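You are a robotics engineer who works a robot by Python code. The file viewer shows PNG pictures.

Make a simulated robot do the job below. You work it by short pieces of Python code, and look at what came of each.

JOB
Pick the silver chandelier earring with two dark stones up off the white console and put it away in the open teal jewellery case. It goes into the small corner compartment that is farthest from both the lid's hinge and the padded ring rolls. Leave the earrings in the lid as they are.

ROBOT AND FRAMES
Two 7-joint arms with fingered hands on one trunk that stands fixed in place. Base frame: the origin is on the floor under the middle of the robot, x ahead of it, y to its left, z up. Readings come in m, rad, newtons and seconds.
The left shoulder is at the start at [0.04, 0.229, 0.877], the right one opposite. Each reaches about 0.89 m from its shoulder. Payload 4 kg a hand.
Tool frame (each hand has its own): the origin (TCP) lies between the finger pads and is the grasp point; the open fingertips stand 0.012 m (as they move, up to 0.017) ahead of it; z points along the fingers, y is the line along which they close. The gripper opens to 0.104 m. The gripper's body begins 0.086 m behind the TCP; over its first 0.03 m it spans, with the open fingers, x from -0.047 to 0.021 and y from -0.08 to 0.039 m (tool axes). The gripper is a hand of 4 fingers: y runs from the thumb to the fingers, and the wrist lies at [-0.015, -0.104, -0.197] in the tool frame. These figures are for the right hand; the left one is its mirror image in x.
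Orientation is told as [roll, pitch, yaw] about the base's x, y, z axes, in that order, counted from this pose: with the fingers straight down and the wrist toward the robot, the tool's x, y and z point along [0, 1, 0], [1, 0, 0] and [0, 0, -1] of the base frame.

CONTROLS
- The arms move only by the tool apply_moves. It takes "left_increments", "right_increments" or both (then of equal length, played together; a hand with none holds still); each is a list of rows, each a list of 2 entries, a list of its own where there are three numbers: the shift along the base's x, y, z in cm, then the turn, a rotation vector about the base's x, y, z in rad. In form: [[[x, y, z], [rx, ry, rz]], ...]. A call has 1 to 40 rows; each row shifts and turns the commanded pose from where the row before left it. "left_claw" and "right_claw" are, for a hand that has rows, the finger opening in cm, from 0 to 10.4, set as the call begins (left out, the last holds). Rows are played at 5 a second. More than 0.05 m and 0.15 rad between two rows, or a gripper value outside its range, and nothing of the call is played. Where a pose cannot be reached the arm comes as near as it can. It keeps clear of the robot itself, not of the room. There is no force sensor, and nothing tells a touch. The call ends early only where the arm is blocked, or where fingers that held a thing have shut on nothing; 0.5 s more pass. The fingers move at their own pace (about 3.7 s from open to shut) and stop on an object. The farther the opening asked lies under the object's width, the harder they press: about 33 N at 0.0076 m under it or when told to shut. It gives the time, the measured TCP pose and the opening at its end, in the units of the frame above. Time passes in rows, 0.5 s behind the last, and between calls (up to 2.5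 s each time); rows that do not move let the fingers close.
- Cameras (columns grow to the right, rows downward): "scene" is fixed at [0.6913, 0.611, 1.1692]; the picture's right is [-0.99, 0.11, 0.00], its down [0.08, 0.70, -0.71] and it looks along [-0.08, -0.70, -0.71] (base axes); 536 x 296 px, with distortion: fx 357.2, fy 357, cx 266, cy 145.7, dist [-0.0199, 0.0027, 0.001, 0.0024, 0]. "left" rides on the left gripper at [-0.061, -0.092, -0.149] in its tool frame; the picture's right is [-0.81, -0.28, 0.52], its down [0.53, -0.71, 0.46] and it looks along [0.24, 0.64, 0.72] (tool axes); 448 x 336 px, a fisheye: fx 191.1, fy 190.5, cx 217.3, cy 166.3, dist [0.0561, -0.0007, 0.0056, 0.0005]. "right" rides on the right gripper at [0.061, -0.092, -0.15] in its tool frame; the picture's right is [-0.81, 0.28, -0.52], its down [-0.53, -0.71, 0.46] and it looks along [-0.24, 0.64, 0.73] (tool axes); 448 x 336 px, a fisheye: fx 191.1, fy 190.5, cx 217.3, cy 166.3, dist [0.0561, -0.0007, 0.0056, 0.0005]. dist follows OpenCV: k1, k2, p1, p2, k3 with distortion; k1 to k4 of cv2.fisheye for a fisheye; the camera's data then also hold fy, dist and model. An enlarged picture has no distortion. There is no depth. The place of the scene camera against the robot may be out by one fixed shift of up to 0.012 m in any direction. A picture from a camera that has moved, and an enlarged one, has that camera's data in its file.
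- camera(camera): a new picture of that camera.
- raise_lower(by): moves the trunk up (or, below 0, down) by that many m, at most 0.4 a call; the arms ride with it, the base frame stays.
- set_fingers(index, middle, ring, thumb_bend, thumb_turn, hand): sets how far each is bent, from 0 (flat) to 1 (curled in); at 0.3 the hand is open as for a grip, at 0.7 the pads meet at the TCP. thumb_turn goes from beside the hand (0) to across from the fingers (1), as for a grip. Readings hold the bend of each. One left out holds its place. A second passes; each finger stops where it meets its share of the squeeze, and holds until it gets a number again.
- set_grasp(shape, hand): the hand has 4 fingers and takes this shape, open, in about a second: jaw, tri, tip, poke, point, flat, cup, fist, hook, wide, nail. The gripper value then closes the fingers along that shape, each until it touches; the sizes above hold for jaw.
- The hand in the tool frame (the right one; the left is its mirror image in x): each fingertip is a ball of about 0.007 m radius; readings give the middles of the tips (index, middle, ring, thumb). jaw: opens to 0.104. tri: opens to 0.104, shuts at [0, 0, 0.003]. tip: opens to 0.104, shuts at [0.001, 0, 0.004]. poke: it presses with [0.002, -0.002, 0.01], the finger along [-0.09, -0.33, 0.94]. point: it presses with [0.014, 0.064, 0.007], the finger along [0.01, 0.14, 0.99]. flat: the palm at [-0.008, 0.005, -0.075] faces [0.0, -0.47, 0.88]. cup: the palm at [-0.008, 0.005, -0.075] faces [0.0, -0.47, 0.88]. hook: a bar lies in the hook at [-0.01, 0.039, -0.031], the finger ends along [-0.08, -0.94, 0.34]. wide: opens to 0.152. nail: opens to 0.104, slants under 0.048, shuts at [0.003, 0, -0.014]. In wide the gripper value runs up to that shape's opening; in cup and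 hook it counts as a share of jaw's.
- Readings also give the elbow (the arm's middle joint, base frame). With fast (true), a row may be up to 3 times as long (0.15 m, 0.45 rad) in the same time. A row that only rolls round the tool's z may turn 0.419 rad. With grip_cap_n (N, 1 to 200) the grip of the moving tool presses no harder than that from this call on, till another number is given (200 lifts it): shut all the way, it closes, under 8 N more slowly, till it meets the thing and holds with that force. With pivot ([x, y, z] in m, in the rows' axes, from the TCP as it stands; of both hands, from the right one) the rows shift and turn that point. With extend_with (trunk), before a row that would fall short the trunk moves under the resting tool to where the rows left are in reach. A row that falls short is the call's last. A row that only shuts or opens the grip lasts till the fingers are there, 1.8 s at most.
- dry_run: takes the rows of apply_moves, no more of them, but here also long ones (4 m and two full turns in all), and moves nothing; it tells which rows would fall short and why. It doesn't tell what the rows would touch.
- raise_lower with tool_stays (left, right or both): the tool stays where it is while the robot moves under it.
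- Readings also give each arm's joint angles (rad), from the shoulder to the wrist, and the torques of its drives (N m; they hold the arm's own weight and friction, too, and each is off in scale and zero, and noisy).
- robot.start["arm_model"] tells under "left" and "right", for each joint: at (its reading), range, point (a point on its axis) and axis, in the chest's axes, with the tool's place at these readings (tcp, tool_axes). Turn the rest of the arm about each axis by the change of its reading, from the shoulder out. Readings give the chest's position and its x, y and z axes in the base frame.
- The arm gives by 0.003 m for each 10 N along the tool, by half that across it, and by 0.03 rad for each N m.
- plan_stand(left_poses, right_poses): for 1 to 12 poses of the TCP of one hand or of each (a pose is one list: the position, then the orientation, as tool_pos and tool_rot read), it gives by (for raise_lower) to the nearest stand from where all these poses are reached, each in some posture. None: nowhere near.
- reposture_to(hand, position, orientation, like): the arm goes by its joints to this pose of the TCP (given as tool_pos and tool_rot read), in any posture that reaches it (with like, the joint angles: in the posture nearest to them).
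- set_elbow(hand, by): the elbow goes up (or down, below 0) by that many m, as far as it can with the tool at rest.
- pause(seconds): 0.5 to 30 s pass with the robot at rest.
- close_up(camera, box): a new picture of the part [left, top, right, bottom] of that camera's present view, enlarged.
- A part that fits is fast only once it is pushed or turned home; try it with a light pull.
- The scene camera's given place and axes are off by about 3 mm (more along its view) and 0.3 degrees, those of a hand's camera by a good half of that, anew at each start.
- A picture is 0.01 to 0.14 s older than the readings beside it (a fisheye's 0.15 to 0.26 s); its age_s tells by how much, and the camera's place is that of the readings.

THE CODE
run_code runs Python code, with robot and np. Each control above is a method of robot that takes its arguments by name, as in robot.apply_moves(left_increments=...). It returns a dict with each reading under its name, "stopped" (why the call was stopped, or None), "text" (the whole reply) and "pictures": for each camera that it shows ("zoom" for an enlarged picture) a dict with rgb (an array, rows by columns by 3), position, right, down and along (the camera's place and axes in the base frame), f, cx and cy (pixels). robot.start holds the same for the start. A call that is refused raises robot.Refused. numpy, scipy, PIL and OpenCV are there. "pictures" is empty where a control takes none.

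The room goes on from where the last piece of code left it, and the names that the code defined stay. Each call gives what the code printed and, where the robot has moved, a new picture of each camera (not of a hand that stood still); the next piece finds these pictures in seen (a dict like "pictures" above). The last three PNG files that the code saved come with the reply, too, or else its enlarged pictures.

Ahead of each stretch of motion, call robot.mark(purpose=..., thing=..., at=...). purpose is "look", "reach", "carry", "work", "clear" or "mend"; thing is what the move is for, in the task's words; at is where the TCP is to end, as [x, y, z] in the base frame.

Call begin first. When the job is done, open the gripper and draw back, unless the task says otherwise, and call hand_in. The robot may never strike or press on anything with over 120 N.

Request:
begin()

```text
The code runs in /workdir/runs/start0.
time_s: 0.0
left_tool_pos: [0.5306, 0.33, 0.7542]
left_tool_rot: [0.0, 0.001, -0.001]
left_opening: 0.1034
left_shape: jaw
left_bend: [0.3, 0.3, 0.3, 0.3, 0.97]
left_fingertips: [[-0.0063, 0.0573, 0.0029], [0.0108, 0.06, 0.0041], [0.0281, 0.06, -0.0001], [0.0, -0.0585, 0.0026]]
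left_joint angles: [0.785, 0.754, -0.176, 2.032, 0.819, -1.906, 0.457]
left_joint torques: [14.85, 7.5, 5.99, 0.13, -0.45, 0.58, 0.02]
left_elbow: [0.24, 0.4605, 0.7174]
right_tool_pos: [0.5893, -0.2076, 0.731]
right_tool_rot: [-0.002, 0.0, 0.0]
right_opening: 0.1037
right_shape: jaw
right_bend: [0.3, 0.3, 0.3, 0.3, 0.97]
right_fingertips: [[0.0061, 0.0574, 0.003], [-0.0108, 0.0581, 0.0045], [-0.0288, 0.0587, -0.0005], [0.0001, -0.059, 0.0023]]
right_joint angles: [1.131, 0.709, -0.799, 1.888, 0.826, -1.688, 0.81]
right_joint torques: [17.04, 3.53, 7.65, 1.86, -0.35, 0.26, 0.18]
right_elbow: [0.2987, -0.4386, 0.7778]
trunk travel left (down, up): [-0.083, 0.424]
chest position: [0.0111, -0.0001, 0.8765]
chest axes: [[0.9999, -0.0002, -0.0136], [0.0002, 1.0, 0.0], [0.0136, 0.0, 0.9999]]
at 0 s; pictures: scene, right, left
```

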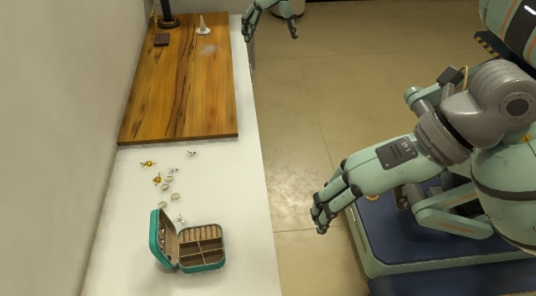

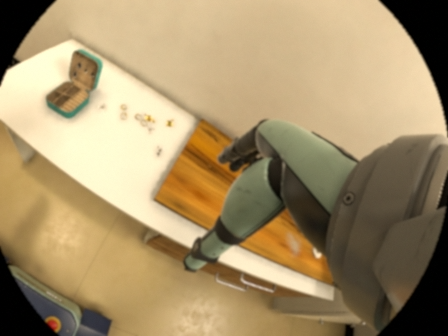

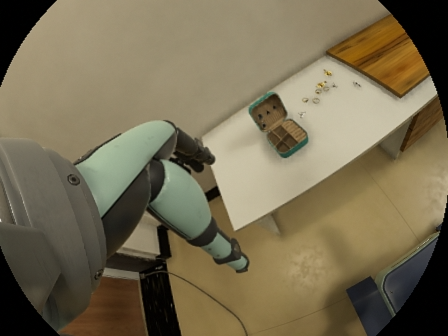

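```python
from PIL import Image
import cv2
print(robot.start.keys())
for k,v in robot.start['pictures'].items():
    print(k,{a:b for a,b in v.items() if a!='rgb'})
z1=robot.close_up(camera='scene',box=[130,140,220,230])
z2=robot.close_up(camera='scene',box=[140,195,240,285])
z3=robot.close_up(camera='left',box=[290,55,370,135])
for z in (z1,z2,z3):
    print(z['text']); print({a:(b if a!='rgb' else b.shape) for a,b in z['pictures']['zoom'].items()})
print(robot.start['arm_model'])
```

```text
dict_keys(['stopped', 'text', 'time_s', 'left_tool_pos', 'left_tool_rot', 'left_opening', 'left_shape', 'left_bend', 'left_fingertips', 'left_joint angles', 'left_joint torques', 'left_elbow', 'right_tool_pos', 'right_tool_rot', 'right_opening', 'right_shape', 'right_bend', 'right_fingertips', 'right_joint angles', 'right_joint torques', 'right_elbow', 'trunk travel left (down, up)', 'chest position', 'chest axes', 'pictures', 'arm_model'])
scene {'position': array([0.6913, 0.611 , 1.1692]), 'right': array([-0.9943,  0.1068,  0.    ]), 'down': array([ 0.0756,  0.7042, -0.7059]), 'along': array([-0.0754, -0.7019, -0.7083]), 'f': 357.2, 'cx': 266.0, 'cy': 145.7, 'fy': 357.0, 'dist': array([-0.0199,  0.0027,  0.001 ,  0.0024,  0.    ]), 'model': 'radial', 'age_s': 0.117}
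right {'position': array([ 0.4979, -0.1471,  0.8795]), 'right': array([ 0.2753, -0.8099,  0.5179]), 'down': array([-0.7134, -0.5332, -0.4547]), 'along': array([ 0.6445, -0.2442, -0.7245]), 'f': 191.1, 'cx': 217.3, 'cy': 166.3, 'fy': 190.5, 'dist': array([ 0.0561, -0.0007,  0.0056,  0.0005]), 'model': 'fisheye', 'age_s': 0.215}
left {'position': array([0.439 , 0.2691, 0.9039]), 'right': array([-0.2751, -0.8092, -0.5192]), 'down': array([-0.7145,  0.5333, -0.4527]), 'along': array([ 0.6433,  0.2464, -0.7249]), 'f': 191.1, 'cx': 217.3, 'cy': 166.3, 'fy': 190.5, 'dist': array([ 0.0561, -0.0007,  0.0056,  0.0005]), 'model': 'fisheye', 'age_s': 0.161}
3.24 times; it has an f, cx and cy of its own
{'position': array([0.6913, 0.611 , 1.1692]), 'right': array([-0.9943,  0.1068,  0.    ]), 'down': array([ 0.0756,  0.7042, -0.7059]), 'along': array([-0.0754, -0.7019, -0.7083]), 'f': 1158.2, 'cx': 564.5, 'cy': 18.7, 'age_s': 0.117, 'rgb': (294, 536, 3)}
3.23 times; it has an f, cx and cy of its own
{'position': array([0.6913, 0.611 , 1.1692]), 'right': array([-0.9943,  0.1068,  0.    ]), 'down': array([ 0.0756,  0.7042, -0.7059]), 'along': array([-0.0754, -0.7019, -0.7083]), 'f': 1155.0, 'cx': 515.4, 'cy': -159.8, 'age_s': 0.117, 'rgb': (294, 536, 3)}
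3.32 times; it has an f, cx and cy of its own
{'position': array([0.439 , 0.2691, 0.9039]), 'right': array([-0.2751, -0.8092, -0.5192]), 'down': array([-0.7145,  0.5333, -0.4527]), 'along': array([ 0.6433,  0.2464, -0.7249]), 'f': 635.3, 'cx': -253.8, 'cy': 535.4, 'age_s': 0.161, 'rgb': (448, 448, 3)}
{'left': {'at': [0.78522, 0.75328, -0.17575, 2.03226, 0.81786, -1.90538, 0.4578], 'range': [[-1.15192, 2.96706], [-0.40143, 2.56563], [-2.56563, 2.56563], [0.03491, 2.51327], [-2.86234, 2.86234], [-2.00713, 2.00713], [-3.00197, 3.00197]], 'point': [[0.0281, 0.1579, 0.0007], [0.0281, 0.2289, 0.0007], [0.0821, 0.2996, -0.0519], [0.2316, 0.4607, -0.1557], [0.3027, 0.4353, -0.082], [0.4012, 0.3454, 0.0861], [0.4354, 0.3455, 0.043]], 'axis': [[0.0, -1.0, 0.0], [0.6976, 0.0, 0.7165], [-0.5226, -0.684, 0.5089], [0.3605, -0.7182, -0.5952], [-0.459, 0.4189, -0.7835], [-0.346, -0.8965, -0.2766], [-0.6222, -0.0014, 0.7829]], 'slides': [False, False, False, False, False, False, False], 'tcp': [0.5106, 0.3308, -0.1085], 'tool_axes': [[0.0, 1.0, 0.0017], [0.9997, 0.0, 0.0257], [0.0257, 0.0017, -0.9997]]}, 'right': {'at': [1.13028, 0.7086, -0.80006, 1.88827, 0.82484, -1.68826, 0.81071], 'range': [[-1.15192, 2.96706], [-0.40143, 2.56563], [-2.56563, 2.56563], [0.03491, 2.51327], [-2.86234, 2.86234], [-2.00713, 2.00713], [-3.00197, 3.00197]], 'point': [[0.0281, -0.1579, 0.0007], [0.0281, -0.2289, 0.0007], [0.0995, -0.2962, -0.0318], [0.2879, -0.4366, -0.0942], [0.3613, -0.3774, -0.0469], [0.4604, -0.2228, 0.0639], [0.4946, -0.2229, 0.0209]], 'axis': [[0.0, -1.0, 0.0], [-0.4141, 0.0, -0.9102], [0.6911, -0.6508, -0.3144], [-0.1156, -0.5289, 0.8408], [0.4621, 0.7207, 0.5169], [0.5674, -0.6881, 0.4522], [0.6227, -0.0008, -0.7825]], 'slides': [False, False, False, False, False, False, False], 'tcp':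 [0.57, -0.208, -0.1305], 'tool_axes': [[-0.0004, 1.0, -0.0013], [0.9997, 0.0005, 0.0264], [0.0264, -0.0013, -0.9997]]}}
at 0 s; pictures: 002_zoom.png, 003_zoom.png, 004_zoom.png
```

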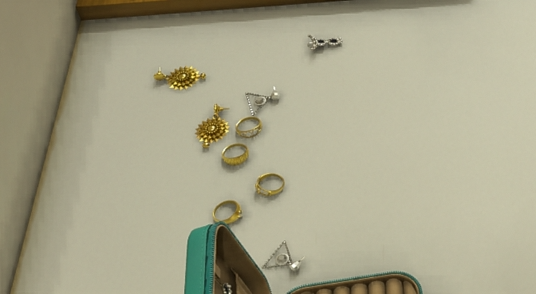

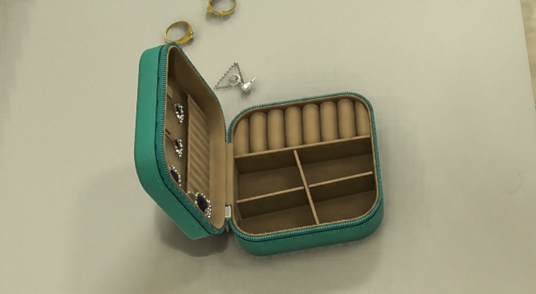

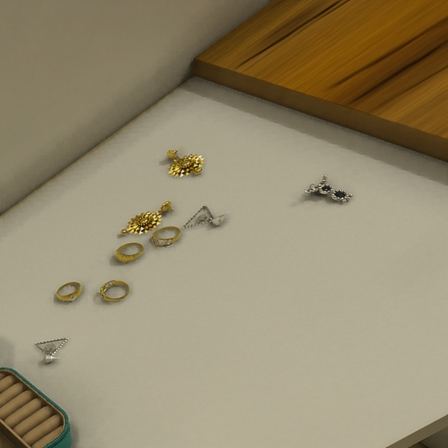

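```python
def zoom(cam,c,hw):
    return robot.close_up(camera=cam,box=[c[0]-hw,c[1]-hw,c[0]+hw,c[1]+hw])['pictures']['zoom']
zs=zoom('scene',(191,153),12)
zl=zoom('left',(357,84),14)
zr=zoom('right',(159,151),14)
for z in (zs,zl,zr): print({a:(b if a!='rgb' else b.shape) for a,b in z.items()})
```

```text
{'position': array([0.6913, 0.611 , 1.1692]), 'right': array([-0.9943,  0.1068,  0.    ]), 'down': array([ 0.0756,  0.7042, -0.7059]), 'along': array([-0.0754, -0.7019, -0.7083]), 'f': 4365.6, 'cx': 1187.0, 'cy': 57.4, 'age_s': 0.117, 'rgb': (294, 536, 3)}
{'position': array([0.439 , 0.2691, 0.9039]), 'right': array([-0.2751, -0.8092, -0.5192]), 'down': array([-0.7145,  0.5333, -0.4527]), 'along': array([ 0.6433,  0.2464, -0.7249]), 'f': 1501.7, 'cx': -1172.7, 'cy': 1052.6, 'age_s': 0.161, 'rgb': (448, 448, 3)}
{'position': array([ 0.4979, -0.1471,  0.8795]), 'right': array([ 0.2753, -0.8099,  0.5179]), 'down': array([-0.7134, -0.5332, -0.4547]), 'along': array([ 0.6445, -0.2442, -0.7245]), 'f': 1671.2, 'cx': 751.9, 'cy': 364.6, 'age_s': 0.215, 'rgb': (448, 448, 3)}
at 0 s; pictures: 005_zoom.png, 006_zoom.png, 007_zoom.png
```

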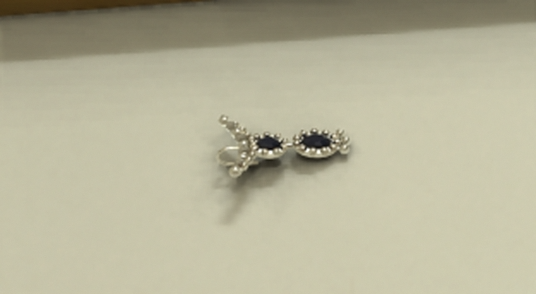

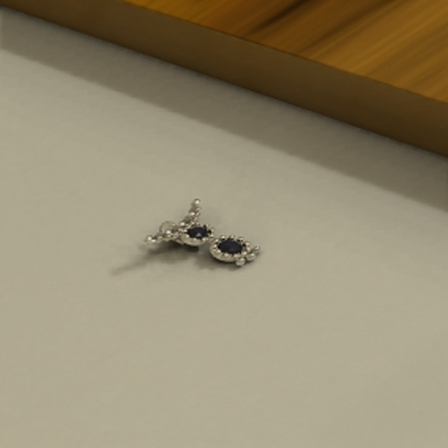

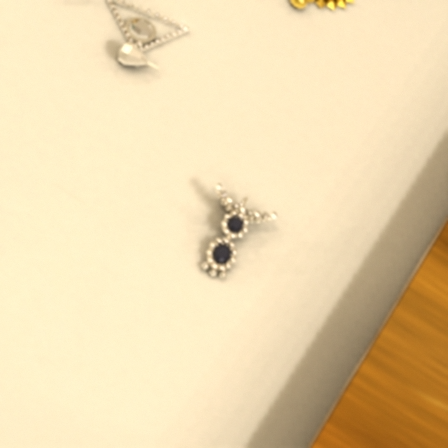

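```python
np.set_printoptions(precision=4,suppress=True)
def ray(z,uv):
    d=z['along']+z['right']*(uv[0]-z['cx'])/z['f']+z['down']*(uv[1]-z['cy'])/z['f']
    return z['position'],d/np.linalg.norm(d)
def tri(obs):
    A=np.zeros((3,3));b=np.zeros(3);R=[]
    for z,uv in obs:
        p,d=ray(z,uv);M=np.eye(3)-np.outer(d,d);A+=M;b+=M@p;R.append((p,M))
    x=np.linalg.solve(A,b)
    return x,np.array([np.linalg.norm(M@(x-p)) for p,M in R])
def proj(z,P):
    v=np.array(P)-z['position'];a=v@z['along']
    return np.array([z['cx']+z['f']*(v@z['right'])/a,z['cy']+z['f']*(v@z['down'])/a])
def onz(z,uv,h):
    p,d=ray(z,uv);return p+d*(h-p[2])/d[2]
pts={'big':[(315,141),(230,246),(221,254)],'small':[(267,144),(198,233),(235,224)],'w-':[(224,120),(196,203),(274,216)],'w+':[(234,172),(150,240),(219,188)],'tip':[(349,142),(253,257),(213,274)]}
for k,v in pts.items():
    print(k,*tri(list(zip((zs,zl,zr),v))),'| LR',*tri(list(zip((zl,zr),v[1:]))))
cs=zoom('scene',(196,245),32)
cl=zoom('left',(283,130),32)
cr=zoom('right',(72,88),34)
```

```text
big [ 0.819  -0.1222  0.4252] [0.0015 0.0022 0.0014] | LR [ 0.8161 -0.1216  0.4289] [0.001 0.001]
small [ 0.8299 -0.1205  0.4272] [0.0015 0.0021 0.0011] | LR [ 0.8269 -0.1199  0.4309] [0.0006 0.0006]
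w- [ 0.8404 -0.1288  0.428 ] [0.0014 0.002  0.0011] | LR [ 0.8377 -0.1283  0.4314] [0.0008 0.0008]
w+ [ 0.8368 -0.1102  0.4295] [0.0016 0.0022 0.0011] | LR [ 0.8337 -0.1097  0.4333] [0.0006 0.0006]
tip [ 0.8117 -0.1235  0.4232] [0.0016 0.0022 0.0009] | LR [ 0.8092 -0.1231  0.4268] [0.0007 0.0007]
at 0 s; pictures: 008_zoom.png, 009_zoom.png, 010_zoom.png
```

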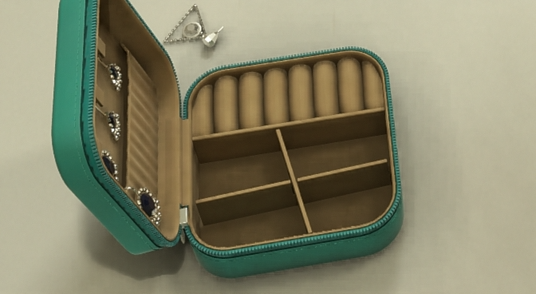

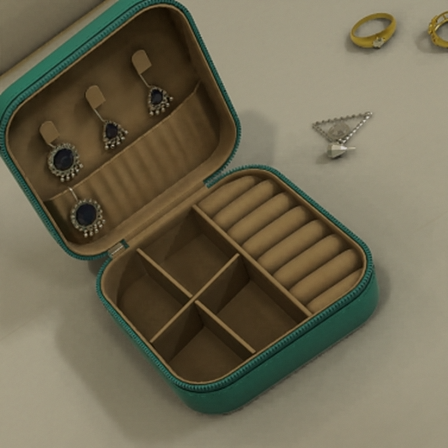

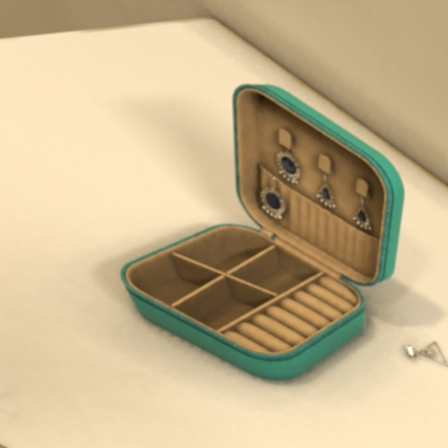

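```python
pts={'cross':[(294,181),(193,299),(226,274)],
 'div_hingeend':[(197,201),(138,249),(274,245)],
 'div_frontend':[(387,161),(255,352),(171,306)],
 'div_rollend':[(278,129),(241,255),(277,294)],
 'div_outerend':[(311,233),(150,342),(173,254)],
 'rollwall_hinge':[(192,139),(194,206),(324,272)],
 'rollwall_front':[(385,109),(311,313),(219,331)]}
C={}
for k,v in pts.items():
    C[k]=tri(list(zip((cs,cl,cr),v)))[0]
    print(k,*tri(list(zip((cs,cl,cr),v))),'| LR',*tri(list(zip((cl,cr),v[1:]))))
import itertools
for hand in ('left','right'):
  for yaw in (-1.5,-1.0,-0.5,0,0.5,1.0,1.5):
    for P in ([0.82,-0.121,0.44],[0.78,0.17,0.47]):
        try:
            r=robot.plan_stand(**{hand+'_poses':[P+[0,0,yaw]]})
            print(hand,yaw,P,r['text'])
        except robot.Refused as e: print(hand,yaw,P,'ref',e)
```

```text
cross [0.7916 0.2097 0.4489] [0.002  0.0022 0.0008] | LR [0.7899 0.2079 0.452 ] [0.0002 0.0002]
div_hingeend [0.8373 0.2154 0.4493] [0.002  0.0023 0.0009] | LR [0.8351 0.2135 0.4527] [0.0003 0.0003]
div_frontend [0.7465 0.2037 0.4492] [0.0022 0.0027 0.0008] | LR [0.7446 0.2017 0.4531] [0.0001 0.0001]
div_rollend [0.7994 0.1808 0.4492] [0.002  0.0027 0.0014] | LR [0.7968 0.1789 0.453 ] [0.0009 0.0009]
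div_outerend [0.7833 0.2371 0.4485] [0.002  0.0022 0.0005] | LR [0.7818 0.2353 0.4515] [0.0003 0.0003]
rollwall_hinge [0.8417 0.1816 0.4486] [0.0019 0.0022 0.0011] | LR [0.8396 0.18   0.4518] [0.0006 0.0006]
rollwall_front [0.7477 0.1751 0.45  ] [0.0027 0.0027 0.0007] | LR [0.7464 0.1732 0.4535] [0.0001 0.0001]
left -1.5 [0.82, -0.121, 0.44] by: None
left -1.5 [0.78, 0.17, 0.47] by: None
left -1.0 [0.82, -0.121, 0.44] by: None
left -1.0 [0.78, 0.17, 0.47] by: None
left -0.5 [0.82, -0.121, 0.44] by: None
left -0.5 [0.78, 0.17, 0.47] by: None
left 0 [0.82, -0.121, 0.44] by: None
left 0 [0.78, 0.17, 0.47] by: None
left 0.5 [0.82, -0.121, 0.44] by: None
left 0.5 [0.78, 0.17, 0.47] by: None
left 1.0 [0.82, -0.121, 0.44] by: None
left 1.0 [0.78, 0.17, 0.47] by: None
left 1.5 [0.82, -0.121, 0.44] by: None
left 1.5 [0.78, 0.17, 0.47] by: None
right -1.5 [0.82, -0.121, 0.44] by: None
right -1.5 [0.78, 0.17, 0.47] by: None
right -1.0 [0.82, -0.121, 0.44] by: None
right -1.0 [0.78, 0.17, 0.47] by: None
right -0.5 [0.82, -0.121, 0.44] by: None
right -0.5 [0.78, 0.17, 0.47] by: None
right 0 [0.82, -0.121, 0.44] by: None
right 0 [0.78, 0.17, 0.47] by: None
right 0.5 [0.82, -0.121, 0.44] by: None
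right 0.5 [0.78, 0.17, 0.47] by: None
right 1.0 [0.82, -0.121, 0.44] by: None
right 1.0 [0.78, 0.17, 0.47] by: None
right 1.5 [0.82, -0.121, 0.44] by: None
right 1.5 [0.78, 0.17, 0.47] by: None
at 0 s; pictures: scene
```

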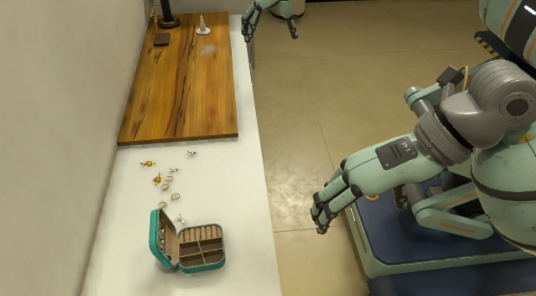

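```python
from scipy.spatial.transform import Rotation as Rot
st=robot.start
for hand in ('left','right'):
    p0=np.array(st[hand+'_tool_pos'])
    for P in ([0.82,-0.121,0.43],[0.765,0.22,0.46]):
        r=robot.dry_run(**{hand+'_increments':[[list((np.array(P)-p0)*100),[0,0,0]]]})
        print(hand,P,r['text'])
for hand in ('left','right'):
  for P in ([0.82,-0.121,0.43],[0.765,0.22,0.46]):
    for pitch in (-0.2,-0.35,-0.5,-0.7):
        out=[]
        for yaw in (-1.0,-0.5,0,0.5,1.0):
            r=robot.plan_stand(**{hand+'_poses':[P+[0,pitch,yaw]]})
            out.append(r.get('by'))
        print(hand,P,pitch,out)
```

```text
left [0.82, -0.121, 0.43] left hand would fall short: row 1 (row 1: the arm is stretched; short by 0.157 m and 0.0 rad; no clear posture reaches the last pose from here; with extend_with the robot looks for a place from which the rows are in reach)
left fingertips at the last pose, as now bent (base frame): [[0.877, -0.126, 0.427], [0.878, -0.109, 0.426], [0.879, -0.092, 0.43], [0.76, -0.12, 0.428]]
left [0.765, 0.22, 0.46] every row is in reach
left fingertips at the last pose, as now bent (base frame): [[0.822, 0.215, 0.457], [0.823, 0.232, 0.456], [0.824, 0.249, 0.46], [0.705, 0.221, 0.458]]
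right [0.82, -0.121, 0.43] right hand would fall short: row 1 (row 1: the arm is stretched; short by 0.076 m and 0.0 rad; no clear posture reaches the last pose from here; with extend_with the robot looks for a place from which the rows are in reach)
right fingertips at the last pose, as now bent (base frame): [[0.877, -0.116, 0.427], [0.878, -0.133, 0.426], [0.878, -0.149, 0.43], [0.76, -0.122, 0.428]]
right [0.765, 0.22, 0.46] right hand would fall short: row 1 (row 1: joint 2 at its end (1 is at the shoulder); short by 0.154 m and 0.0 rad; no clear posture reaches the last pose from here; with extend_with the robot looks for a place from which the rows are in reach)
right fingertips at the last pose, as now bent (base frame): [[0.822, 0.225, 0.457], [0.823, 0.208, 0.456], [0.823, 0.192, 0.46], [0.705, 0.219, 0.458]]
left [0.82, -0.121, 0.43] -0.2 [None, None, None, None, None]
left [0.82, -0.121, 0.43] -0.35 [None, None, None, None, None]
left [0.82, -0.121, 0.43] -0.5 [None, None, None, None, None]
left [0.82, -0.121, 0.43] -0.7 [None, None, None, None, None]
left [0.765, 0.22, 0.46] -0.2 [None, None, None, None, None]
left [0.765, 0.22, 0.46] -0.35 [None, None, 0.0, None, None]
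left [0.765, 0.22, 0.46] -0.5 [None, None, 0.0, None, None]
left [0.765, 0.22, 0.46] -0.7 [None, None, 0.0, None, None]
right [0.82, -0.121, 0.43] -0.2 [None, None, None, None, None]
right [0.82, -0.121, 0.43] -0.35 [None, None, None, None, None]
right [0.82, -0.121, 0.43] -0.5 [None, None, None, None, None]
right [0.82, -0.121, 0.43] -0.7 [None, None, None, None, None]
right [0.765, 0.22, 0.46] -0.2 [None, None, None, None, None]
right [0.765, 0.22, 0.46] -0.35 [None, None, None, None, None]
right [0.765, 0.22, 0.46] -0.5 [None, None, None, None, None]
right [0.765, 0.22, 0.46] -0.7 [None, None, None, None, None]
at 0 s; pictures: scene
```

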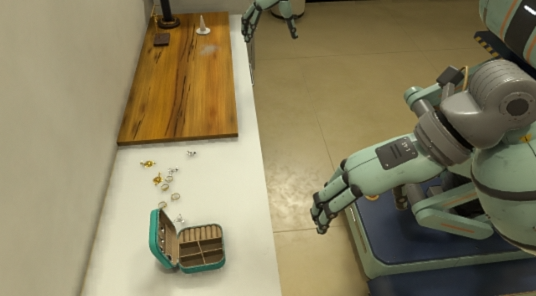

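```python
import time
t=time.time()
def maxx(hand,y,z,rot,lo=0.55,hi=1.0):
    best=None
    for i in range(7):
        m=(lo+hi)/2
        r=robot.plan_stand(**{hand+'_poses':[[m,y,z]+list(rot)]})
        if r.get('by') is None: hi=m
        else: lo=m;best=r.get('by')
    return round(lo,3),best
for z in (0.43,0.6,0.9):
  for pitch in (0,-0.35,-0.6):
    print('right',z,pitch,maxx('right',-0.121,z,[0,pitch,0.14]),round(time.time()-t,1))
print(robot.plan_stand(right_poses=[[0.82,-0.121,0.43,0,-0.6,0.14]]))
S=st['pictures']['scene']
def ray_scene(uv):
    K=np.array([[S['f'],0,S['cx']],[0,S['fy'],S['cy']],[0,0,1]])
    n=cv2.undistortPoints(np.array([[uv]],float),K,S['dist'])[0,0]
    d=S['along']+S['right']*n[0]+S['down']*n[1]
    return S['position'],d/np.linalg.norm(d)
for uv in [(229,14),(254,140),(282,295),(238,138),(118,145),(80,295)]:
    p,d=ray_scene(uv);print(uv,p+d*(0.421-p[2])/d[2])
```

```text
right 0.43 0 (0.712, 0.0) 0.3
right 0.43 -0.35 (0.75, 0.0) 0.5
right 0.43 -0.6 (0.754, 0.0) 0.8
right 0.6 0 (0.761, 0.0) 1.0
right 0.6 -0.35 (0.814, 0.0) 1.3
right 0.6 -0.6 (0.835, 0.0) 1.5
right 0.9 0 (0.764, 0.2) 1.8
right 0.9 -0.35 (0.824, 0.2) 2.1
right 0.9 -0.6 (0.856, 0.1) 2.4
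{'stopped': None, 'text': 'by: None', 'by': None, 'pictures': {}}
(229, 14) [ 0.6919 -1.0204  0.421 ]
(254, 140) [ 0.6449 -0.1584  0.421 ]
(282, 295) [0.6258 0.3114 0.421 ]
(238, 138) [ 0.6923 -0.1722  0.421 ]
(118, 145) [ 1.0502 -0.1808  0.421 ]
(80, 295) [1.0487 0.2682 0.421 ]
at 0 s; pictures: scene
```

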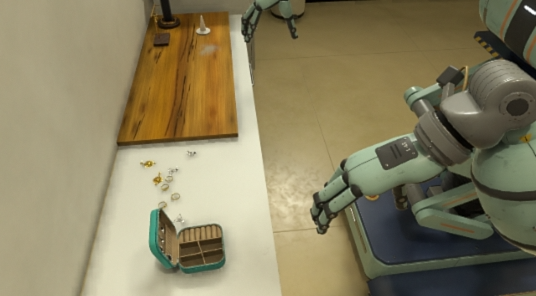

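```python
AM=st['arm_model']
chest_p=np.array(st['chest position']);chest_R=np.array(st['chest axes']).T
R0=np.array([[0,1,0],[1,0,0],[0,0,-1.]]).T
def rpy2R(r): return Rot.from_euler('xyz',r).as_matrix()@R0
def R2rpy(R): return Rot.from_matrix(R@R0.T).as_euler('xyz')
def fk(hand,q,cp=None,cR=None,allp=False):
    cp=chest_p if cp is None else cp; cR=chest_R if cR is None else cR
    m=AM[hand];R=np.eye(3);t=np.zeros(3);P=[]
    for i in range(7):
        a=np.array(m['axis'][i]);a=a/np.linalg.norm(a);p=np.array(m['point'][i])
        P.append(cp+cR@(R@p+t))
        Ri=Rot.from_rotvec(a*(q[i]-m['at'][i])).as_matrix()
        t=R@(p-Ri@p)+t;R=R@Ri
    pos=cp+cR@(R@np.array(m['tcp'])+t);Rt=cR@R@np.array(m['tool_axes']).T
    return (pos,Rt,P) if allp else (pos,Rt)
for h in ('left','right'):
    p,R,P=fk(h,st[h+'_joint angles'],allp=True);print(p,R2rpy(R),st[h+'_tool_pos']);print(np.array(P))
    for q4 in (0.035,0.1,0.2,0.3,0.4,0.5,0.6,0.7,0.8):
        q=np.array(AM[h]['at']);q[3]=q4;p,R,P=fk(h,q,allp=True);print(q4,round(np.linalg.norm(P[5]-P[1]),4),end='; ')
    print()
def drymax(hand,y,z,rv,lo=0.6,hi=0.95):
    p0=np.array(st[hand+'_tool_pos'])
    for i in range(8):
        m=(lo+hi)/2
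        r=robot.dry_run(**{hand+'_increments':[[list((np.array([m,y,z])-p0)*100),list(rv)]]})
        if 'every row' in r['text']: lo=m
        else: hi=m
    return round(lo,3)
for z in (0.43,0.513,0.68):
  for pitch in (0,-0.35,-0.5,-0.65):
    x=drymax('right',-0.121,z,[0,pitch,0]);R=rpy2R([0,pitch,0])
    w=np.array([x,-0.121,z])+R@[-0.015,-0.104,-0.197]
    print(z,pitch,x,np.linalg.norm(w-[0.04,-0.229,0.877]))
r=robot.dry_run(right_increments=[[[23,8.7,-30],[0,-0.5,0]]]);print(r)
```

```text
[0.52   0.3308 0.7608] [ 0.0024 -0.0105 -0.001 ] [0.5306, 0.33, 0.7542]
[[0.0392 0.1578 0.8768]
 [0.0393 0.2288 0.8768]
 [0.0925 0.2995 0.8235]
 [0.2405 0.4607 0.7177]
 [0.3126 0.4353 0.7904]
 [0.4135 0.3454 0.957 ]
 [0.4471 0.3455 0.9134]]
0.035 0.6611; 0.1 0.6623; 0.2 0.6629; 0.3 0.6618; 0.4 0.659; 0.5 0.6547; 0.6 0.6486; 0.7 0.641; 0.8 0.6318; 
[ 0.5793 -0.2084  0.7389] [-0.0005 -0.0134  0.0006] [0.5893, -0.2076, 0.731]
[[ 0.0392 -0.158   0.8768]
 [ 0.0392 -0.229   0.8768]
 [ 0.1101 -0.2964  0.8434]
 [ 0.2976 -0.4369  0.7786]
 [ 0.3716 -0.3778  0.8251]
 [ 0.4723 -0.2234  0.9347]
 [ 0.5059 -0.2234  0.8913]]
0.035 0.661; 0.1 0.6623; 0.2 0.6628; 0.3 0.6617; 0.4 0.659; 0.5 0.6546; 0.6 0.6486; 0.7 0.6409; 0.8 0.6317; 
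0.43 0 0.754 0.6657694796248924
0.43 -0.35 0.794 0.6662202434299094
0.43 -0.5 0.8 0.6658922950289957
0.43 -0.65 0.798 0.6651738407112335
0.513 0 0.782 0.6660195192334831
0.513 -0.35 0.828 0.665227245841225
0.513 -0.5 0.838 0.6645382451644867
0.513 -0.65 0.842 0.6645235602925577
0.68 0 0.804 0.666520067214784
0.68 -0.35 0.862 0.665012430918198
0.68 -0.5 0.88 0.6649885984820385
0.68 -0.65 0.893 0.6656298193435387
{'stopped': None, 'text': 'right hand would fall short: row 1 (row 1: the arm is stretched; short by 0.021 m and 0.035 rad; the last pose is in reach with the trunk moved by -0.05 m; with extend_with the robot looks for a place from which the rows are in reach)\nright fingertips at the last pose, as now bent (base frame): [[0.871, -0.115, 0.456], [0.872, -0.132, 0.456], [0.87, -0.149, 0.459], [0.768, -0.121, 0.401]]', 'right hand would fall short': 'row 1 (row 1: the arm is stretched; short by 0.021 m and 0.035 rad; the last pose is in reach with the trunk moved by -0.05 m; with extend_with the robot looks for a place from which the rows are in reach)', 'right fingertips at the last pose, as now bent (base frame)': [[0.871, -0.115, 0.456], [0.872, -0.132, 0.456], [0.87, -0.149, 0.459], [0.768, -0.121, 0.401]], 'pictures': {}}
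at 0 s; pictures: scene
```

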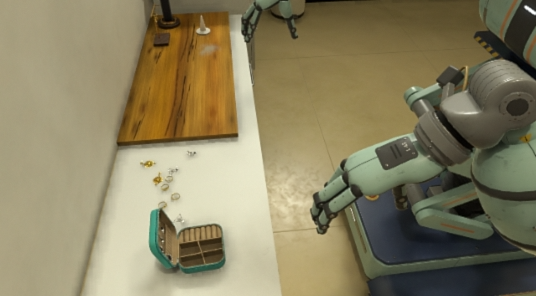

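```python
bs=zoom('scene',(234,137),14)
bl=zoom('left',(400,95),14)
br=zoom('right',(156,198),14)
```

```text
at 0 s; pictures: 288_zoom.png, 289_zoom.png, 290_zoom.png
```

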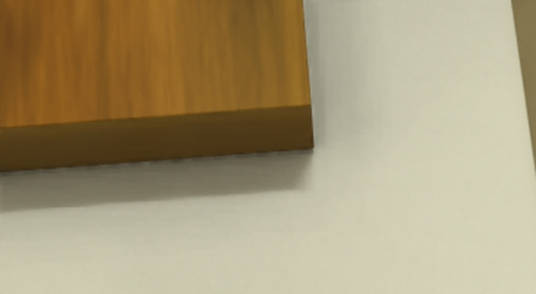

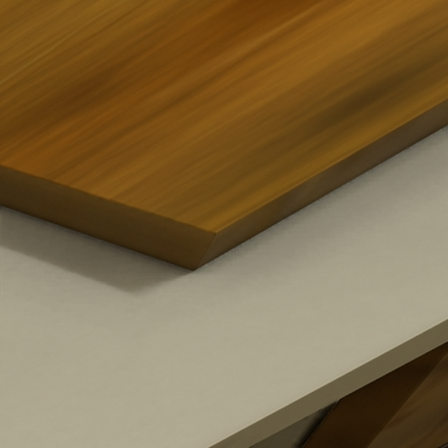

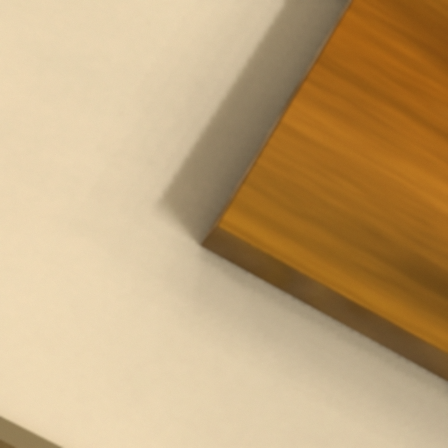

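```python
for k,v in {'bot':[(314,148),(198,269),(201,244)],'top':[(311,104),(217,234),(218,225)]}.items():
    print(k,*tri(list(zip((bs,bl,br),v))),'| LR',*tri(list(zip((bl,br),v[1:]))))
print('board edge near earring',onz(zl,(0,5),0.425),onz(zl,(447,155),0.425),onz(zr,(447,220),0.441),onz(zr,(305,447),0.441))
# lid earrings
for k,v in {'lidE_low':[(148,204),(86,215),(273,201)],'lidE_up':[(107,163),(63,159),(289,165)],'lidE3':[(113,72),(157,97),(362,215)]}.items():
    print(k,*tri(list(zip((cs,cl,cr),v))),'| LR',*tri(list(zip((cl,cr),v[1:]))))
SH={'right':np.array([0.04,-0.229,0.794]),'left':np.array([0.04,0.229,0.794])}
def Rt(yaw,lean,tilt=0):
    # yaw about z, tilt of pinch axis (thumb lower when >0), lean about pinch axis (wrist toward tool +x when >0)
    return Rot.from_euler('z',yaw).as_matrix()@Rot.from_euler('y',-tilt).as_matrix()@Rot.from_euler('x',-lean).as_matrix()@R0
def wrist(hand,P,R): return np.array(P)+R@np.array([-0.015 if hand=='right' else 0.015,-0.104,-0.197])
G=np.array([0.825,-0.121,0.431])
for off in (0.004,-0.014):
  print('off',off)
  for yaw in (-80,-65,-50,-35,40,50,60,70,80,90,99):
    out=[]
    for tilt in (0,5,10):
        best=None
        for lean in range(0,80):
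            R=Rt(np.radians(yaw),np.radians(lean)*np.sign(yaw),np.radians(tilt))
            P=G-R@np.array([0.002,0,off])
            if np.linalg.norm(wrist('right',P,R)-SH['right'])<0.662: best=lean;break
        out.append(best)
    print(yaw,out)
c2=zoom('scene',(210,254),14);c3=zoom('left',(284,146),12)
```

```text
bot [ 0.6899 -0.1759  0.4234] [0.002  0.0025 0.0011] | LR [ 0.6876 -0.1749  0.428 ] [0.0004 0.0004]
top [ 0.6899 -0.176   0.4399] [0.0015 0.0018 0.001 ] | LR [ 0.688  -0.1752  0.4432] [0.0004 0.0004]
board edge near earring [ 0.984  -0.1763  0.425 ] [ 0.8043 -0.1771  0.425 ] [ 0.8669 -0.1754  0.441 ] [ 0.7632 -0.1738  0.441 ]
lidE_low [0.855  0.2273 0.4722] [0.0017 0.002  0.0006] | LR [0.853  0.2256 0.4749] [0.0001 0.0001]
lidE_up [0.8678 0.222  0.5013] [0.0009 0.0011 0.0004] | LR [0.8664 0.2211 0.5028] [0. 0.]
lidE3 [0.8707 0.1709 0.4971] [0.0017 0.0021 0.0009] | LR [0.868  0.1694 0.5001] [0.0003 0.0003]
off 0.004
-80 [None, None, None]
-65 [43, 44, 46]
-50 [35, 33, 32]
-35 [36, 29, 25]
40 [None, None, 33]
50 [46, 39, 34]
60 [44, 41, 38]
70 [46, 45, 44]
80 [52, 53, 55]
90 [None, None, None]
99 [None, None, None]
off -0.014
-80 [None, None, None]
-65 [None, None, None]
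-50 [50, 48, 50]
-35 [None, None, None]
40 [None, None, None]
50 [None, None, None]
60 [61, 56, 54]
70 [64, None, None]
80 [None, None, None]
90 [None, None, None]
99 [None, None, None]
at 0 s; pictures: 291_zoom.png, 292_zoom.png
```

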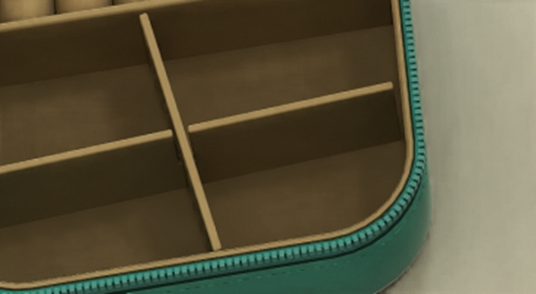

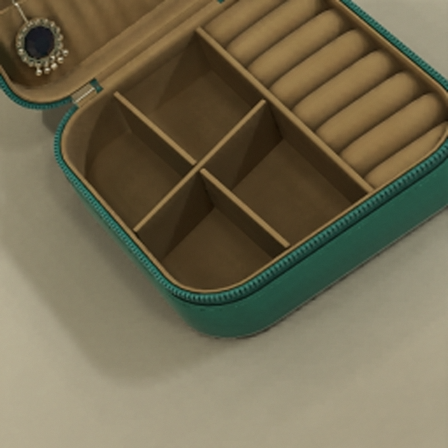

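```python
def dry_to(hand,p0,Ra,poses):
    rows=[];p=np.array(p0);R=Ra
    for P,Rn in poses:
        rows.append([list((np.array(P)-p)*100),list(Rot.from_matrix(Rn@R.T).as_rotvec())]);p=np.array(P);R=Rn
    return robot.dry_run(**{hand+'_increments':rows})
pr=np.array(st['right_tool_pos']);Rr=rpy2R(st['right_tool_rot'])
G=np.array([0.826,-0.1205,0.431])
up=np.array([0,0,0.083])
for yaw in (60,70,75,80,85,90):
    out=[]
    for lean in (40,45,50,55,60,65):
        R=Rt(np.radians(yaw),np.radians(lean),np.radians(2))
        lo,hi=-0.04,0.04
        for i in range(7):
            m=(lo+hi)/2
            P=G+[m,0,0]-R@np.array([0.001,0,0.004])+up
            r=dry_to('right',pr,Rr,[(P+[-0.02,0,0.05],R),(P,R)])
            if 'every row' in r['text']: lo=m
            else: hi=m
        out.append(round(lo*1000))
    print(yaw,out)
R=Rt(np.radians(80),np.radians(55),np.radians(2));P=G+[0.02,0,0]+up
print(dry_to('right',pr,Rr,[(P+[-0.02,0,0.05],R),(P,R)])['text'])
```

```text
60 [1, 7, 13, 18, 21, 21]
70 [-6, 3, 10, 16, 19, 22]
75 [-11, -2, 6, 12, 17, 20]
80 [-18, -8, 1, 7, 12, 16]
85 [-26, -16, -6, 1, 6, 9]
90 [-34, -24, -15, -8, -4, -1]
right hand would fall short: row 2 (row 2: the arm is stretched; short by 0.025 m and 0.0 rad; no clear posture reaches the last pose from here; with extend_with the robot looks for a place from which the rows are in reach)
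right fingertips at the last pose, as now bent (base frame): [[0.855, -0.064, 0.509], [0.865, -0.065, 0.523], [0.871, -0.067, 0.539], [0.837, -0.179, 0.511]]
at 0 s; pictures: scene
```

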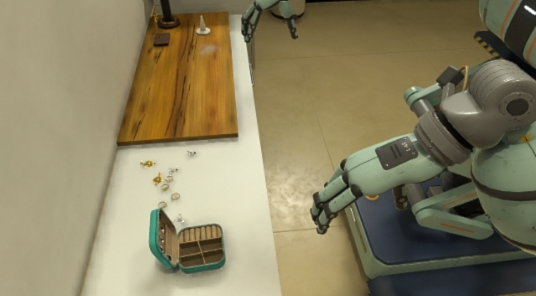

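```python
robot.mark(purpose='reach',thing='silver chandelier earring with two dark stones',at=[0.823,-0.121,0.433])
r=robot.raise_lower(by=-0.083);print(r['text'])
r=robot.set_grasp(shape='tip',hand='right');print(r['text'])
last=r
```

```text
time_s: 1.6
left_tool_pos: [0.532, 0.331, 0.673]
left_tool_rot: [0.0, 0.001, -0.001]
left_opening: 0.1034
left_shape: jaw
left_bend: [0.3, 0.3, 0.3, 0.3, 0.97]
left_fingertips: [[-0.0063, 0.0573, 0.0029], [0.0108, 0.06, 0.0041], [0.0281, 0.06, -0.0001], [0.0, -0.0585, 0.0026]]
left_joint angles: [0.789, 0.75, -0.178, 2.028, 0.815, -1.906, 0.456]
left_joint torques: [14.42, 8.2, 5.8, 0.4, -0.53, 0.57, 0.0]
left_elbow: [0.2436, 0.4614, 0.6365]
right_tool_pos: [0.5886, -0.2078, 0.6494]
right_tool_rot: [-0.002, 0.0, 0.0]
right_opening: 0.1037
right_shape: jaw
right_bend: [0.3, 0.3, 0.3, 0.3, 0.97]
right_fingertips: [[0.0061, 0.0574, 0.003], [-0.0108, 0.0581, 0.0045], [-0.0288, 0.0587, -0.0005], [0.0001, -0.059, 0.0023]]
right_joint angles: [1.133, 0.709, -0.803, 1.885, 0.826, -1.688, 0.81]
right_joint torques: [16.6, 4.01, 7.24, 2.05, -0.42, 0.37, 0.24]
right_elbow: [0.2998, -0.4365, 0.6976]
trunk travel left (down, up): [0.0, 0.507]
chest position: [0.0116, 0.0003, 0.7951]
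chest axes: [[0.9999, -0.0002, -0.0132], [0.0002, 1.0, 0.0], [0.0132, 0.0, 0.9999]]
time_s: 2.5
left_tool_pos: [0.5322, 0.3312, 0.6727]
left_tool_rot: [0.0, 0.001, -0.001]
left_opening: 0.1034
left_shape: jaw
left_bend: [0.3, 0.3, 0.3, 0.3, 0.97]
left_fingertips: [[-0.0063, 0.0573, 0.0029], [0.0108, 0.06, 0.0041], [0.0281, 0.06, -0.0001], [0.0, -0.0585, 0.0026]]
left_joint angles: [0.787, 0.75, -0.178, 2.028, 0.815, -1.906, 0.456]
left_joint torques: [15.23, 8.05, 6.12, 0.26, -0.52, 0.53, 0.04]
left_elbow: [0.2436, 0.4614, 0.6365]
right_tool_pos: [0.5903, -0.2076, 0.6487]
right_tool_rot: [-0.002, 0.002, 0.0]
right_opening: 0.103
right_shape: tip
right_bend: [0.31, 0.92, 0.93, 0.3, 0.97]
right_fingertips: [[0.0007, 0.0591, 0.0025], [-0.0096, -0.0026, -0.0458], [-0.0248, -0.0067, -0.0524], [0.0001, -0.059, 0.0023]]
right_joint angles: [1.131, 0.709, -0.803, 1.885, 0.826, -1.686, 0.812]
right_joint torques: [17.0, 3.73, 7.53, 1.85, -0.28, 0.22, 0.21]
right_elbow: [0.2999, -0.4374, 0.6986]
trunk travel left (down, up): [0.0, 0.507]
chest position: [0.0118, 0.0003, 0.7951]
chest axes: [[0.9999, -0.0002, -0.0136], [0.0002, 1.0, 0.0], [0.0136, 0.0, 0.9999]]
at 2 s; pictures: scene, right, left
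```

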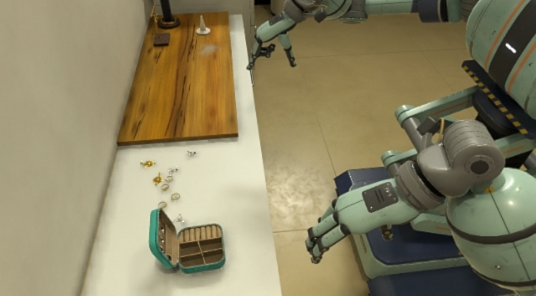

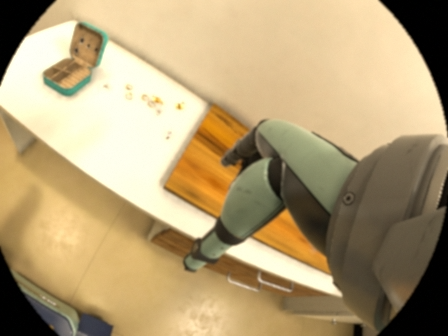

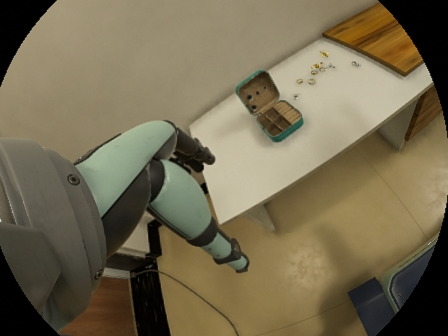

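```python
def fproj(c,P):
    v=np.array(P)-c['position'];x,y,z=v@c['right'],v@c['down'],v@c['along']
    if c.get('model')=='fisheye':
        r=np.hypot(x,y);th=np.arctan2(r,z);k=c['dist'];td=th*(1+k[0]*th**2+k[1]*th**4+k[2]*th**6+k[3]*th**8)
        return np.array([c['cx']+c['f']*td*x/r,c['cy']+c['fy']*td*y/r])
    K=np.array([[c['f'],0,c['cx']],[0,c['fy'],c['cy']],[0,0,1]])
    return cv2.projectPoints(np.array([[x,y,z]]),np.zeros(3),np.zeros(3),K,c['dist'])[0][0,0]
def zat(cam,P,hw):
    c=robot.camera(camera=cam)['pictures'][cam]
    uv=fproj(c,P);return zoom(cam,(int(round(uv[0])),int(round(uv[1]))),hw)
zl2=zat('left',[0.824,-0.121,0.428],14);zr2=zat('right',[0.824,-0.121,0.428],14)
from scipy.spatial.transform import Slerp
def path_rows(p0,Ra,fn,n):
    rows=[];p=np.array(p0);R=Ra
    for i in range(1,n+1):
        P,Rn=fn(i/n)
        rows.append([[float(a) for a in (P-p)*100],[float(a) for a in Rot.from_matrix(Rn@R.T).as_rotvec()]]);p=P;R=Rn
    return rows
def ease(s): return s*s*(3-2*s)
def bez(pts,s):
    pts=[np.array(p,float) for p in pts]
    while len(pts)>1: pts=[a*(1-s)+b*s for a,b in zip(pts,pts[1:])]
    return pts[0]
def curve(p0,Ra,pts,Rb,n):
    sl=Slerp([0,1],Rot.from_matrix([Ra,Rb]))
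    return path_rows(p0,Ra,lambda s:(bez([p0]+list(pts),ease(s)),sl(min(1,ease(s))).as_matrix()),n)
pr=np.array([0.5895,-0.2077,0.649]);Rr=rpy2R([-0.002,0.001,0])
Rg=Rt(np.radians(75),np.radians(55),np.radians(1))
Ppre=np.array([0.815,-0.121,0.475])
rows=curve(pr,Rr,[[0.76,-0.13,0.60],Ppre],Rg,20)
print(robot.dry_run(right_increments=rows)['text'])
print(max(np.linalg.norm(a[0]) for a in rows),max(np.linalg.norm(a[1]) for a in rows))
```

```text
every row is in reach
right fingertips at the last pose, as now bent (base frame): [[0.831, -0.066, 0.474], [0.782, -0.116, 0.51], [0.785, -0.122, 0.526], [0.8, -0.179, 0.474]]
2.2953237303509653 0.11757546105356166
at 2 s; pictures: scene, 551_zoom.png, 553_zoom.png
```

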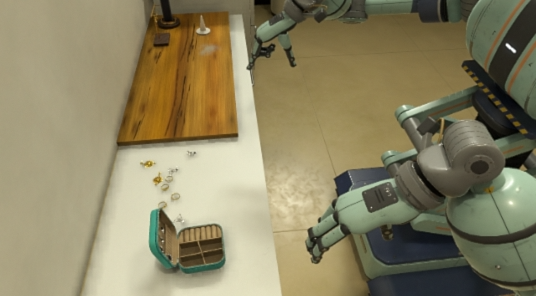

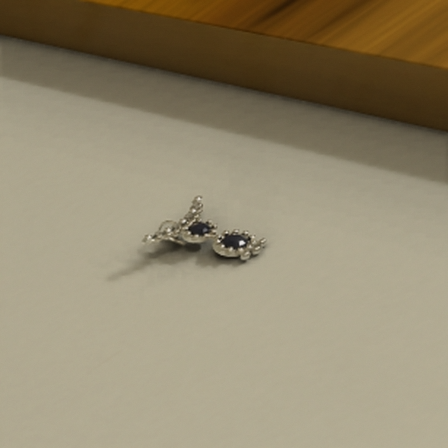

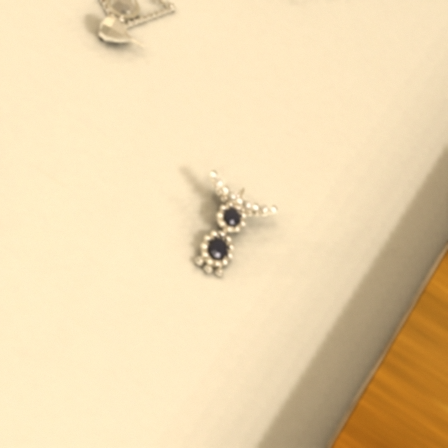

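```python
E1={'big':[(315,141),(230,246),(221,254),(234,241),(217,248)],'small':[(267,144),(198,233),(235,224),(199,229),(232,216)],'w-':[(224,120),(196,203),(274,216),(198,200),(275,209)],'w+':[(234,172),(150,240),(219,188),(148,239),(213,174)],'tip':[(349,142),(253,257),(213,274),(257,252),(208,271)]}
for k,v in E1.items():
    print(k,*tri(list(zip((zs,zl,zr,zl2,zr2),v))),'| LR2',*tri(list(zip((zl2,zr2),v[3:]))))
def show(r,h):
    for k in ('time_s','stopped',h+'_tool_pos',h+'_tool_rot',h+'_opening',h+'_bend',h+'_fingertips',h+'_joint angles',h+'_joint torques',h+'_elbow','trunk travel left (down, up)','chest position','chest axes'): print(k,r.get(k))
r=robot.apply_moves(right_increments=rows,right_claw=2.4);last=r
print(r['text']);print(Ppre,R2rpy(Rg))
```

```text
big [ 0.8181 -0.122   0.4269] [0.0027 0.0013 0.0015 0.0026 0.001 ] | LR2 [ 0.8152 -0.1215  0.4305] [0.0009 0.0009]
small [ 0.829  -0.1203  0.429 ] [0.0028 0.0011 0.0013 0.0026 0.0008] | LR2 [ 0.8261 -0.1199  0.4327] [0.0008 0.0008]
w- [ 0.8395 -0.1287  0.4297] [0.0027 0.001  0.0013 0.0026 0.0005] | LR2 [ 0.8367 -0.1283  0.4333] [0.0006 0.0006]
w+ [ 0.8358 -0.1098  0.4315] [0.003  0.0013 0.0012 0.0027 0.0009] | LR2 [ 0.8326 -0.1093  0.4355] [0.0006 0.0006]
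tip [ 0.811  -0.1233  0.4246] [0.0027 0.0014 0.001  0.0023 0.0008] | LR2 [ 0.8085 -0.123   0.4278] [0.0008 0.0008]
time_s: 7.5
left_tool_pos: [0.5321, 0.3312, 0.6726]
left_tool_rot: [0.0, 0.001, -0.001]
left_opening: 0.1034
left_shape: jaw
left_bend: [0.3, 0.3, 0.3, 0.3, 0.97]
left_fingertips: [[-0.0063, 0.0573, 0.0029], [0.0108, 0.06, 0.0041], [0.0281, 0.06, -0.0001], [0.0, -0.0585, 0.0026]]
left_joint angles: [0.787, 0.75, -0.178, 2.028, 0.815, -1.904, 0.456]
left_joint torques: [15.01, 7.59, 5.74, 0.36, -0.47, 0.47, 0.0]
left_elbow: [0.2436, 0.4614, 0.6365]
right_tool_pos: [0.812, -0.1204, 0.478]
right_tool_rot: [-0.948, -0.02, 1.32]
right_opening: 0.0225
right_shape: tip
right_bend: [0.6, 0.93, 0.95, 0.61, 1.0]
right_fingertips: [[0.0003, 0.0194, 0.0039], [-0.008, -0.0036, -0.0475], [-0.0243, -0.0065, -0.0554], [-0.0005, -0.0201, 0.0032]]
right_joint angles: [1.218, 0.358, -1.457, 0.899, 1.15, -0.248, -0.97]
right_joint torques: [21.97, 1.91, 7.06, 1.21, 0.18, 0.61, 0.18]
right_elbow: [0.3559, -0.3198, 0.6824]
right joints allow a turn about the tool's z of: [0.0, -0.698]
trunk travel left (down, up): [0.0, 0.507]
chest position: [0.0118, 0.0003, 0.7951]
chest axes: [[0.9999, 0.0, -0.0136], [0.0, 1.0, 0.0], [0.0136, 0.0, 0.9999]]
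[ 0.815 -0.121  0.475] [-0.9599 -0.0175  1.309 ]
at 7 s; pictures: scene, right
```

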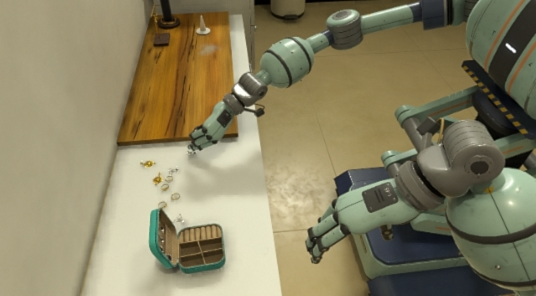

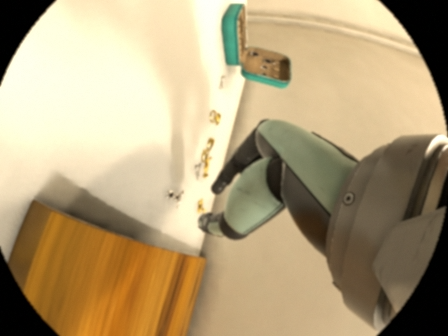

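```python
c_end=last['pictures']['right']
Rm=rpy2R(last['right_tool_rot']);pm=np.array(last['right_tool_pos'])
def camR(c): 
    M=np.array([c['right'],c['down'],c['along']]).T;u,s,vt=np.linalg.svd(M);return u@vt
CT={}
for h in ('left','right'):
    c=st['pictures'][h];Rs=rpy2R(st[h+'_tool_rot']);CT[h]=(Rs.T@(c['position']-st[h+'_tool_pos']),Rs.T@camR(c))
def tool_from(c,h):
    R=camR(c)@CT[h][1].T;return c['position']-R@CT[h][0],R
print(CT['right'][0],Rm.T@(c_end['position']-pm))
rr=robot.camera(camera='right');print(rr['text'])
p,R=tool_from(rr['pictures']['right'],'right');print(p,R2rpy(R))
zr3=zat('right',[0.822,-0.121,0.452],40)
zl3=zat('left',[0.82,-0.121,0.452],20)
zs3=zat('scene',[0.82,-0.121,0.452],18)
for z in (zr3,zl3,zs3):
    print([proj(z,p+R@np.array(last['right_fingertips'][i])) for i in (0,3)],proj(z,[0.829,-0.1203,0.429]))
```

```text
Traceback (most recent call last):
  File "code14", line 2, in <module>
    c_end=last['pictures']['right']
          ~~~~~~~~~~~~~~~~^^^^^^^^^
KeyError: 'right'
at 7 s; pictures: none, as the robot has not moved
```

```python
def camR(c): 
    M=np.array([c['right'],c['down'],c['along']]).T;u,s,vt=np.linalg.svd(M);return u@vt
CT={}
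for h in ('left','right'):
    c=st['pictures'][h];Rs=rpy2R(st[h+'_tool_rot']);CT[h]=(Rs.T@(c['position']-st[h+'_tool_pos']),Rs.T@camR(c))
def tool_from(c,h):
    R=camR(c)@CT[h][1].T;return c['position']-R@CT[h][0],R
print(CT['right'][0],CT['left'][0])
rr=robot.camera(camera='right');print(rr['text'])
p,R=tool_from(rr['pictures']['right'],'right');print(p,R2rpy(R))
zr3=zat('right',[0.822,-0.121,0.452],40)
zl3=zat('left',[0.82,-0.121,0.452],20)
zs3=zat('scene',[0.82,-0.121,0.452],18)
for z in (zr3,zl3,zs3):
    print([proj(z,p+R@np.array(last['right_fingertips'][i])) for i in (0,3)],proj(z,[0.829,-0.1203,0.429]))
def save(z,name,marks=(),scale=2,circ=()):
    im=cv2.resize(z['rgb'],None,fx=scale,fy=scale,interpolation=cv2.INTER_CUBIC).copy()
    for P in marks:
        u=(proj(z,P)+0.5)*scale-0.5;cv2.drawMarker(im,(int(round(u[0])),int(round(u[1]))),(255,0,0),cv2.MARKER_CROSS,7,1)
    for P in circ:
        u=(proj(z,P)+0.5)*scale-0.5;rad=z['f']*0.007/((np.array(P)-z['position'])@z['along'])*scale
        cv2.circle(im,(int(round(u[0])),int(round(u[1]))),int(rad),(0,160,255),1)
    Image.fromarray(im).save(name)
tips=[p+R@np.array(last['right_fingertips'][i]) for i in (0,3)]
for z,n in ((zr3,'a.png'),(zl3,'b.png'),(zs3,'c.png')): save(z,n,circ=tips)
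```

```text
[ 0.0602 -0.0914 -0.1486] [-0.061  -0.0917 -0.1496]
taken
[ 0.8108 -0.1195  0.4763] [-0.9497 -0.0225  1.3214]
[array([362.9013, 135.3348]), array([306.0963, 315.9107])] [138.4046 199.1308]
[array([157.426 , 235.0008]), array([272.0977, 174.1058])] [164.9212 297.4152]
[array([264.1317, 140.1848]), array([296.8281,  60.3579])] [254.9853 195.3012]
at 7 s; pictures: a.png, b.png, c.png
```

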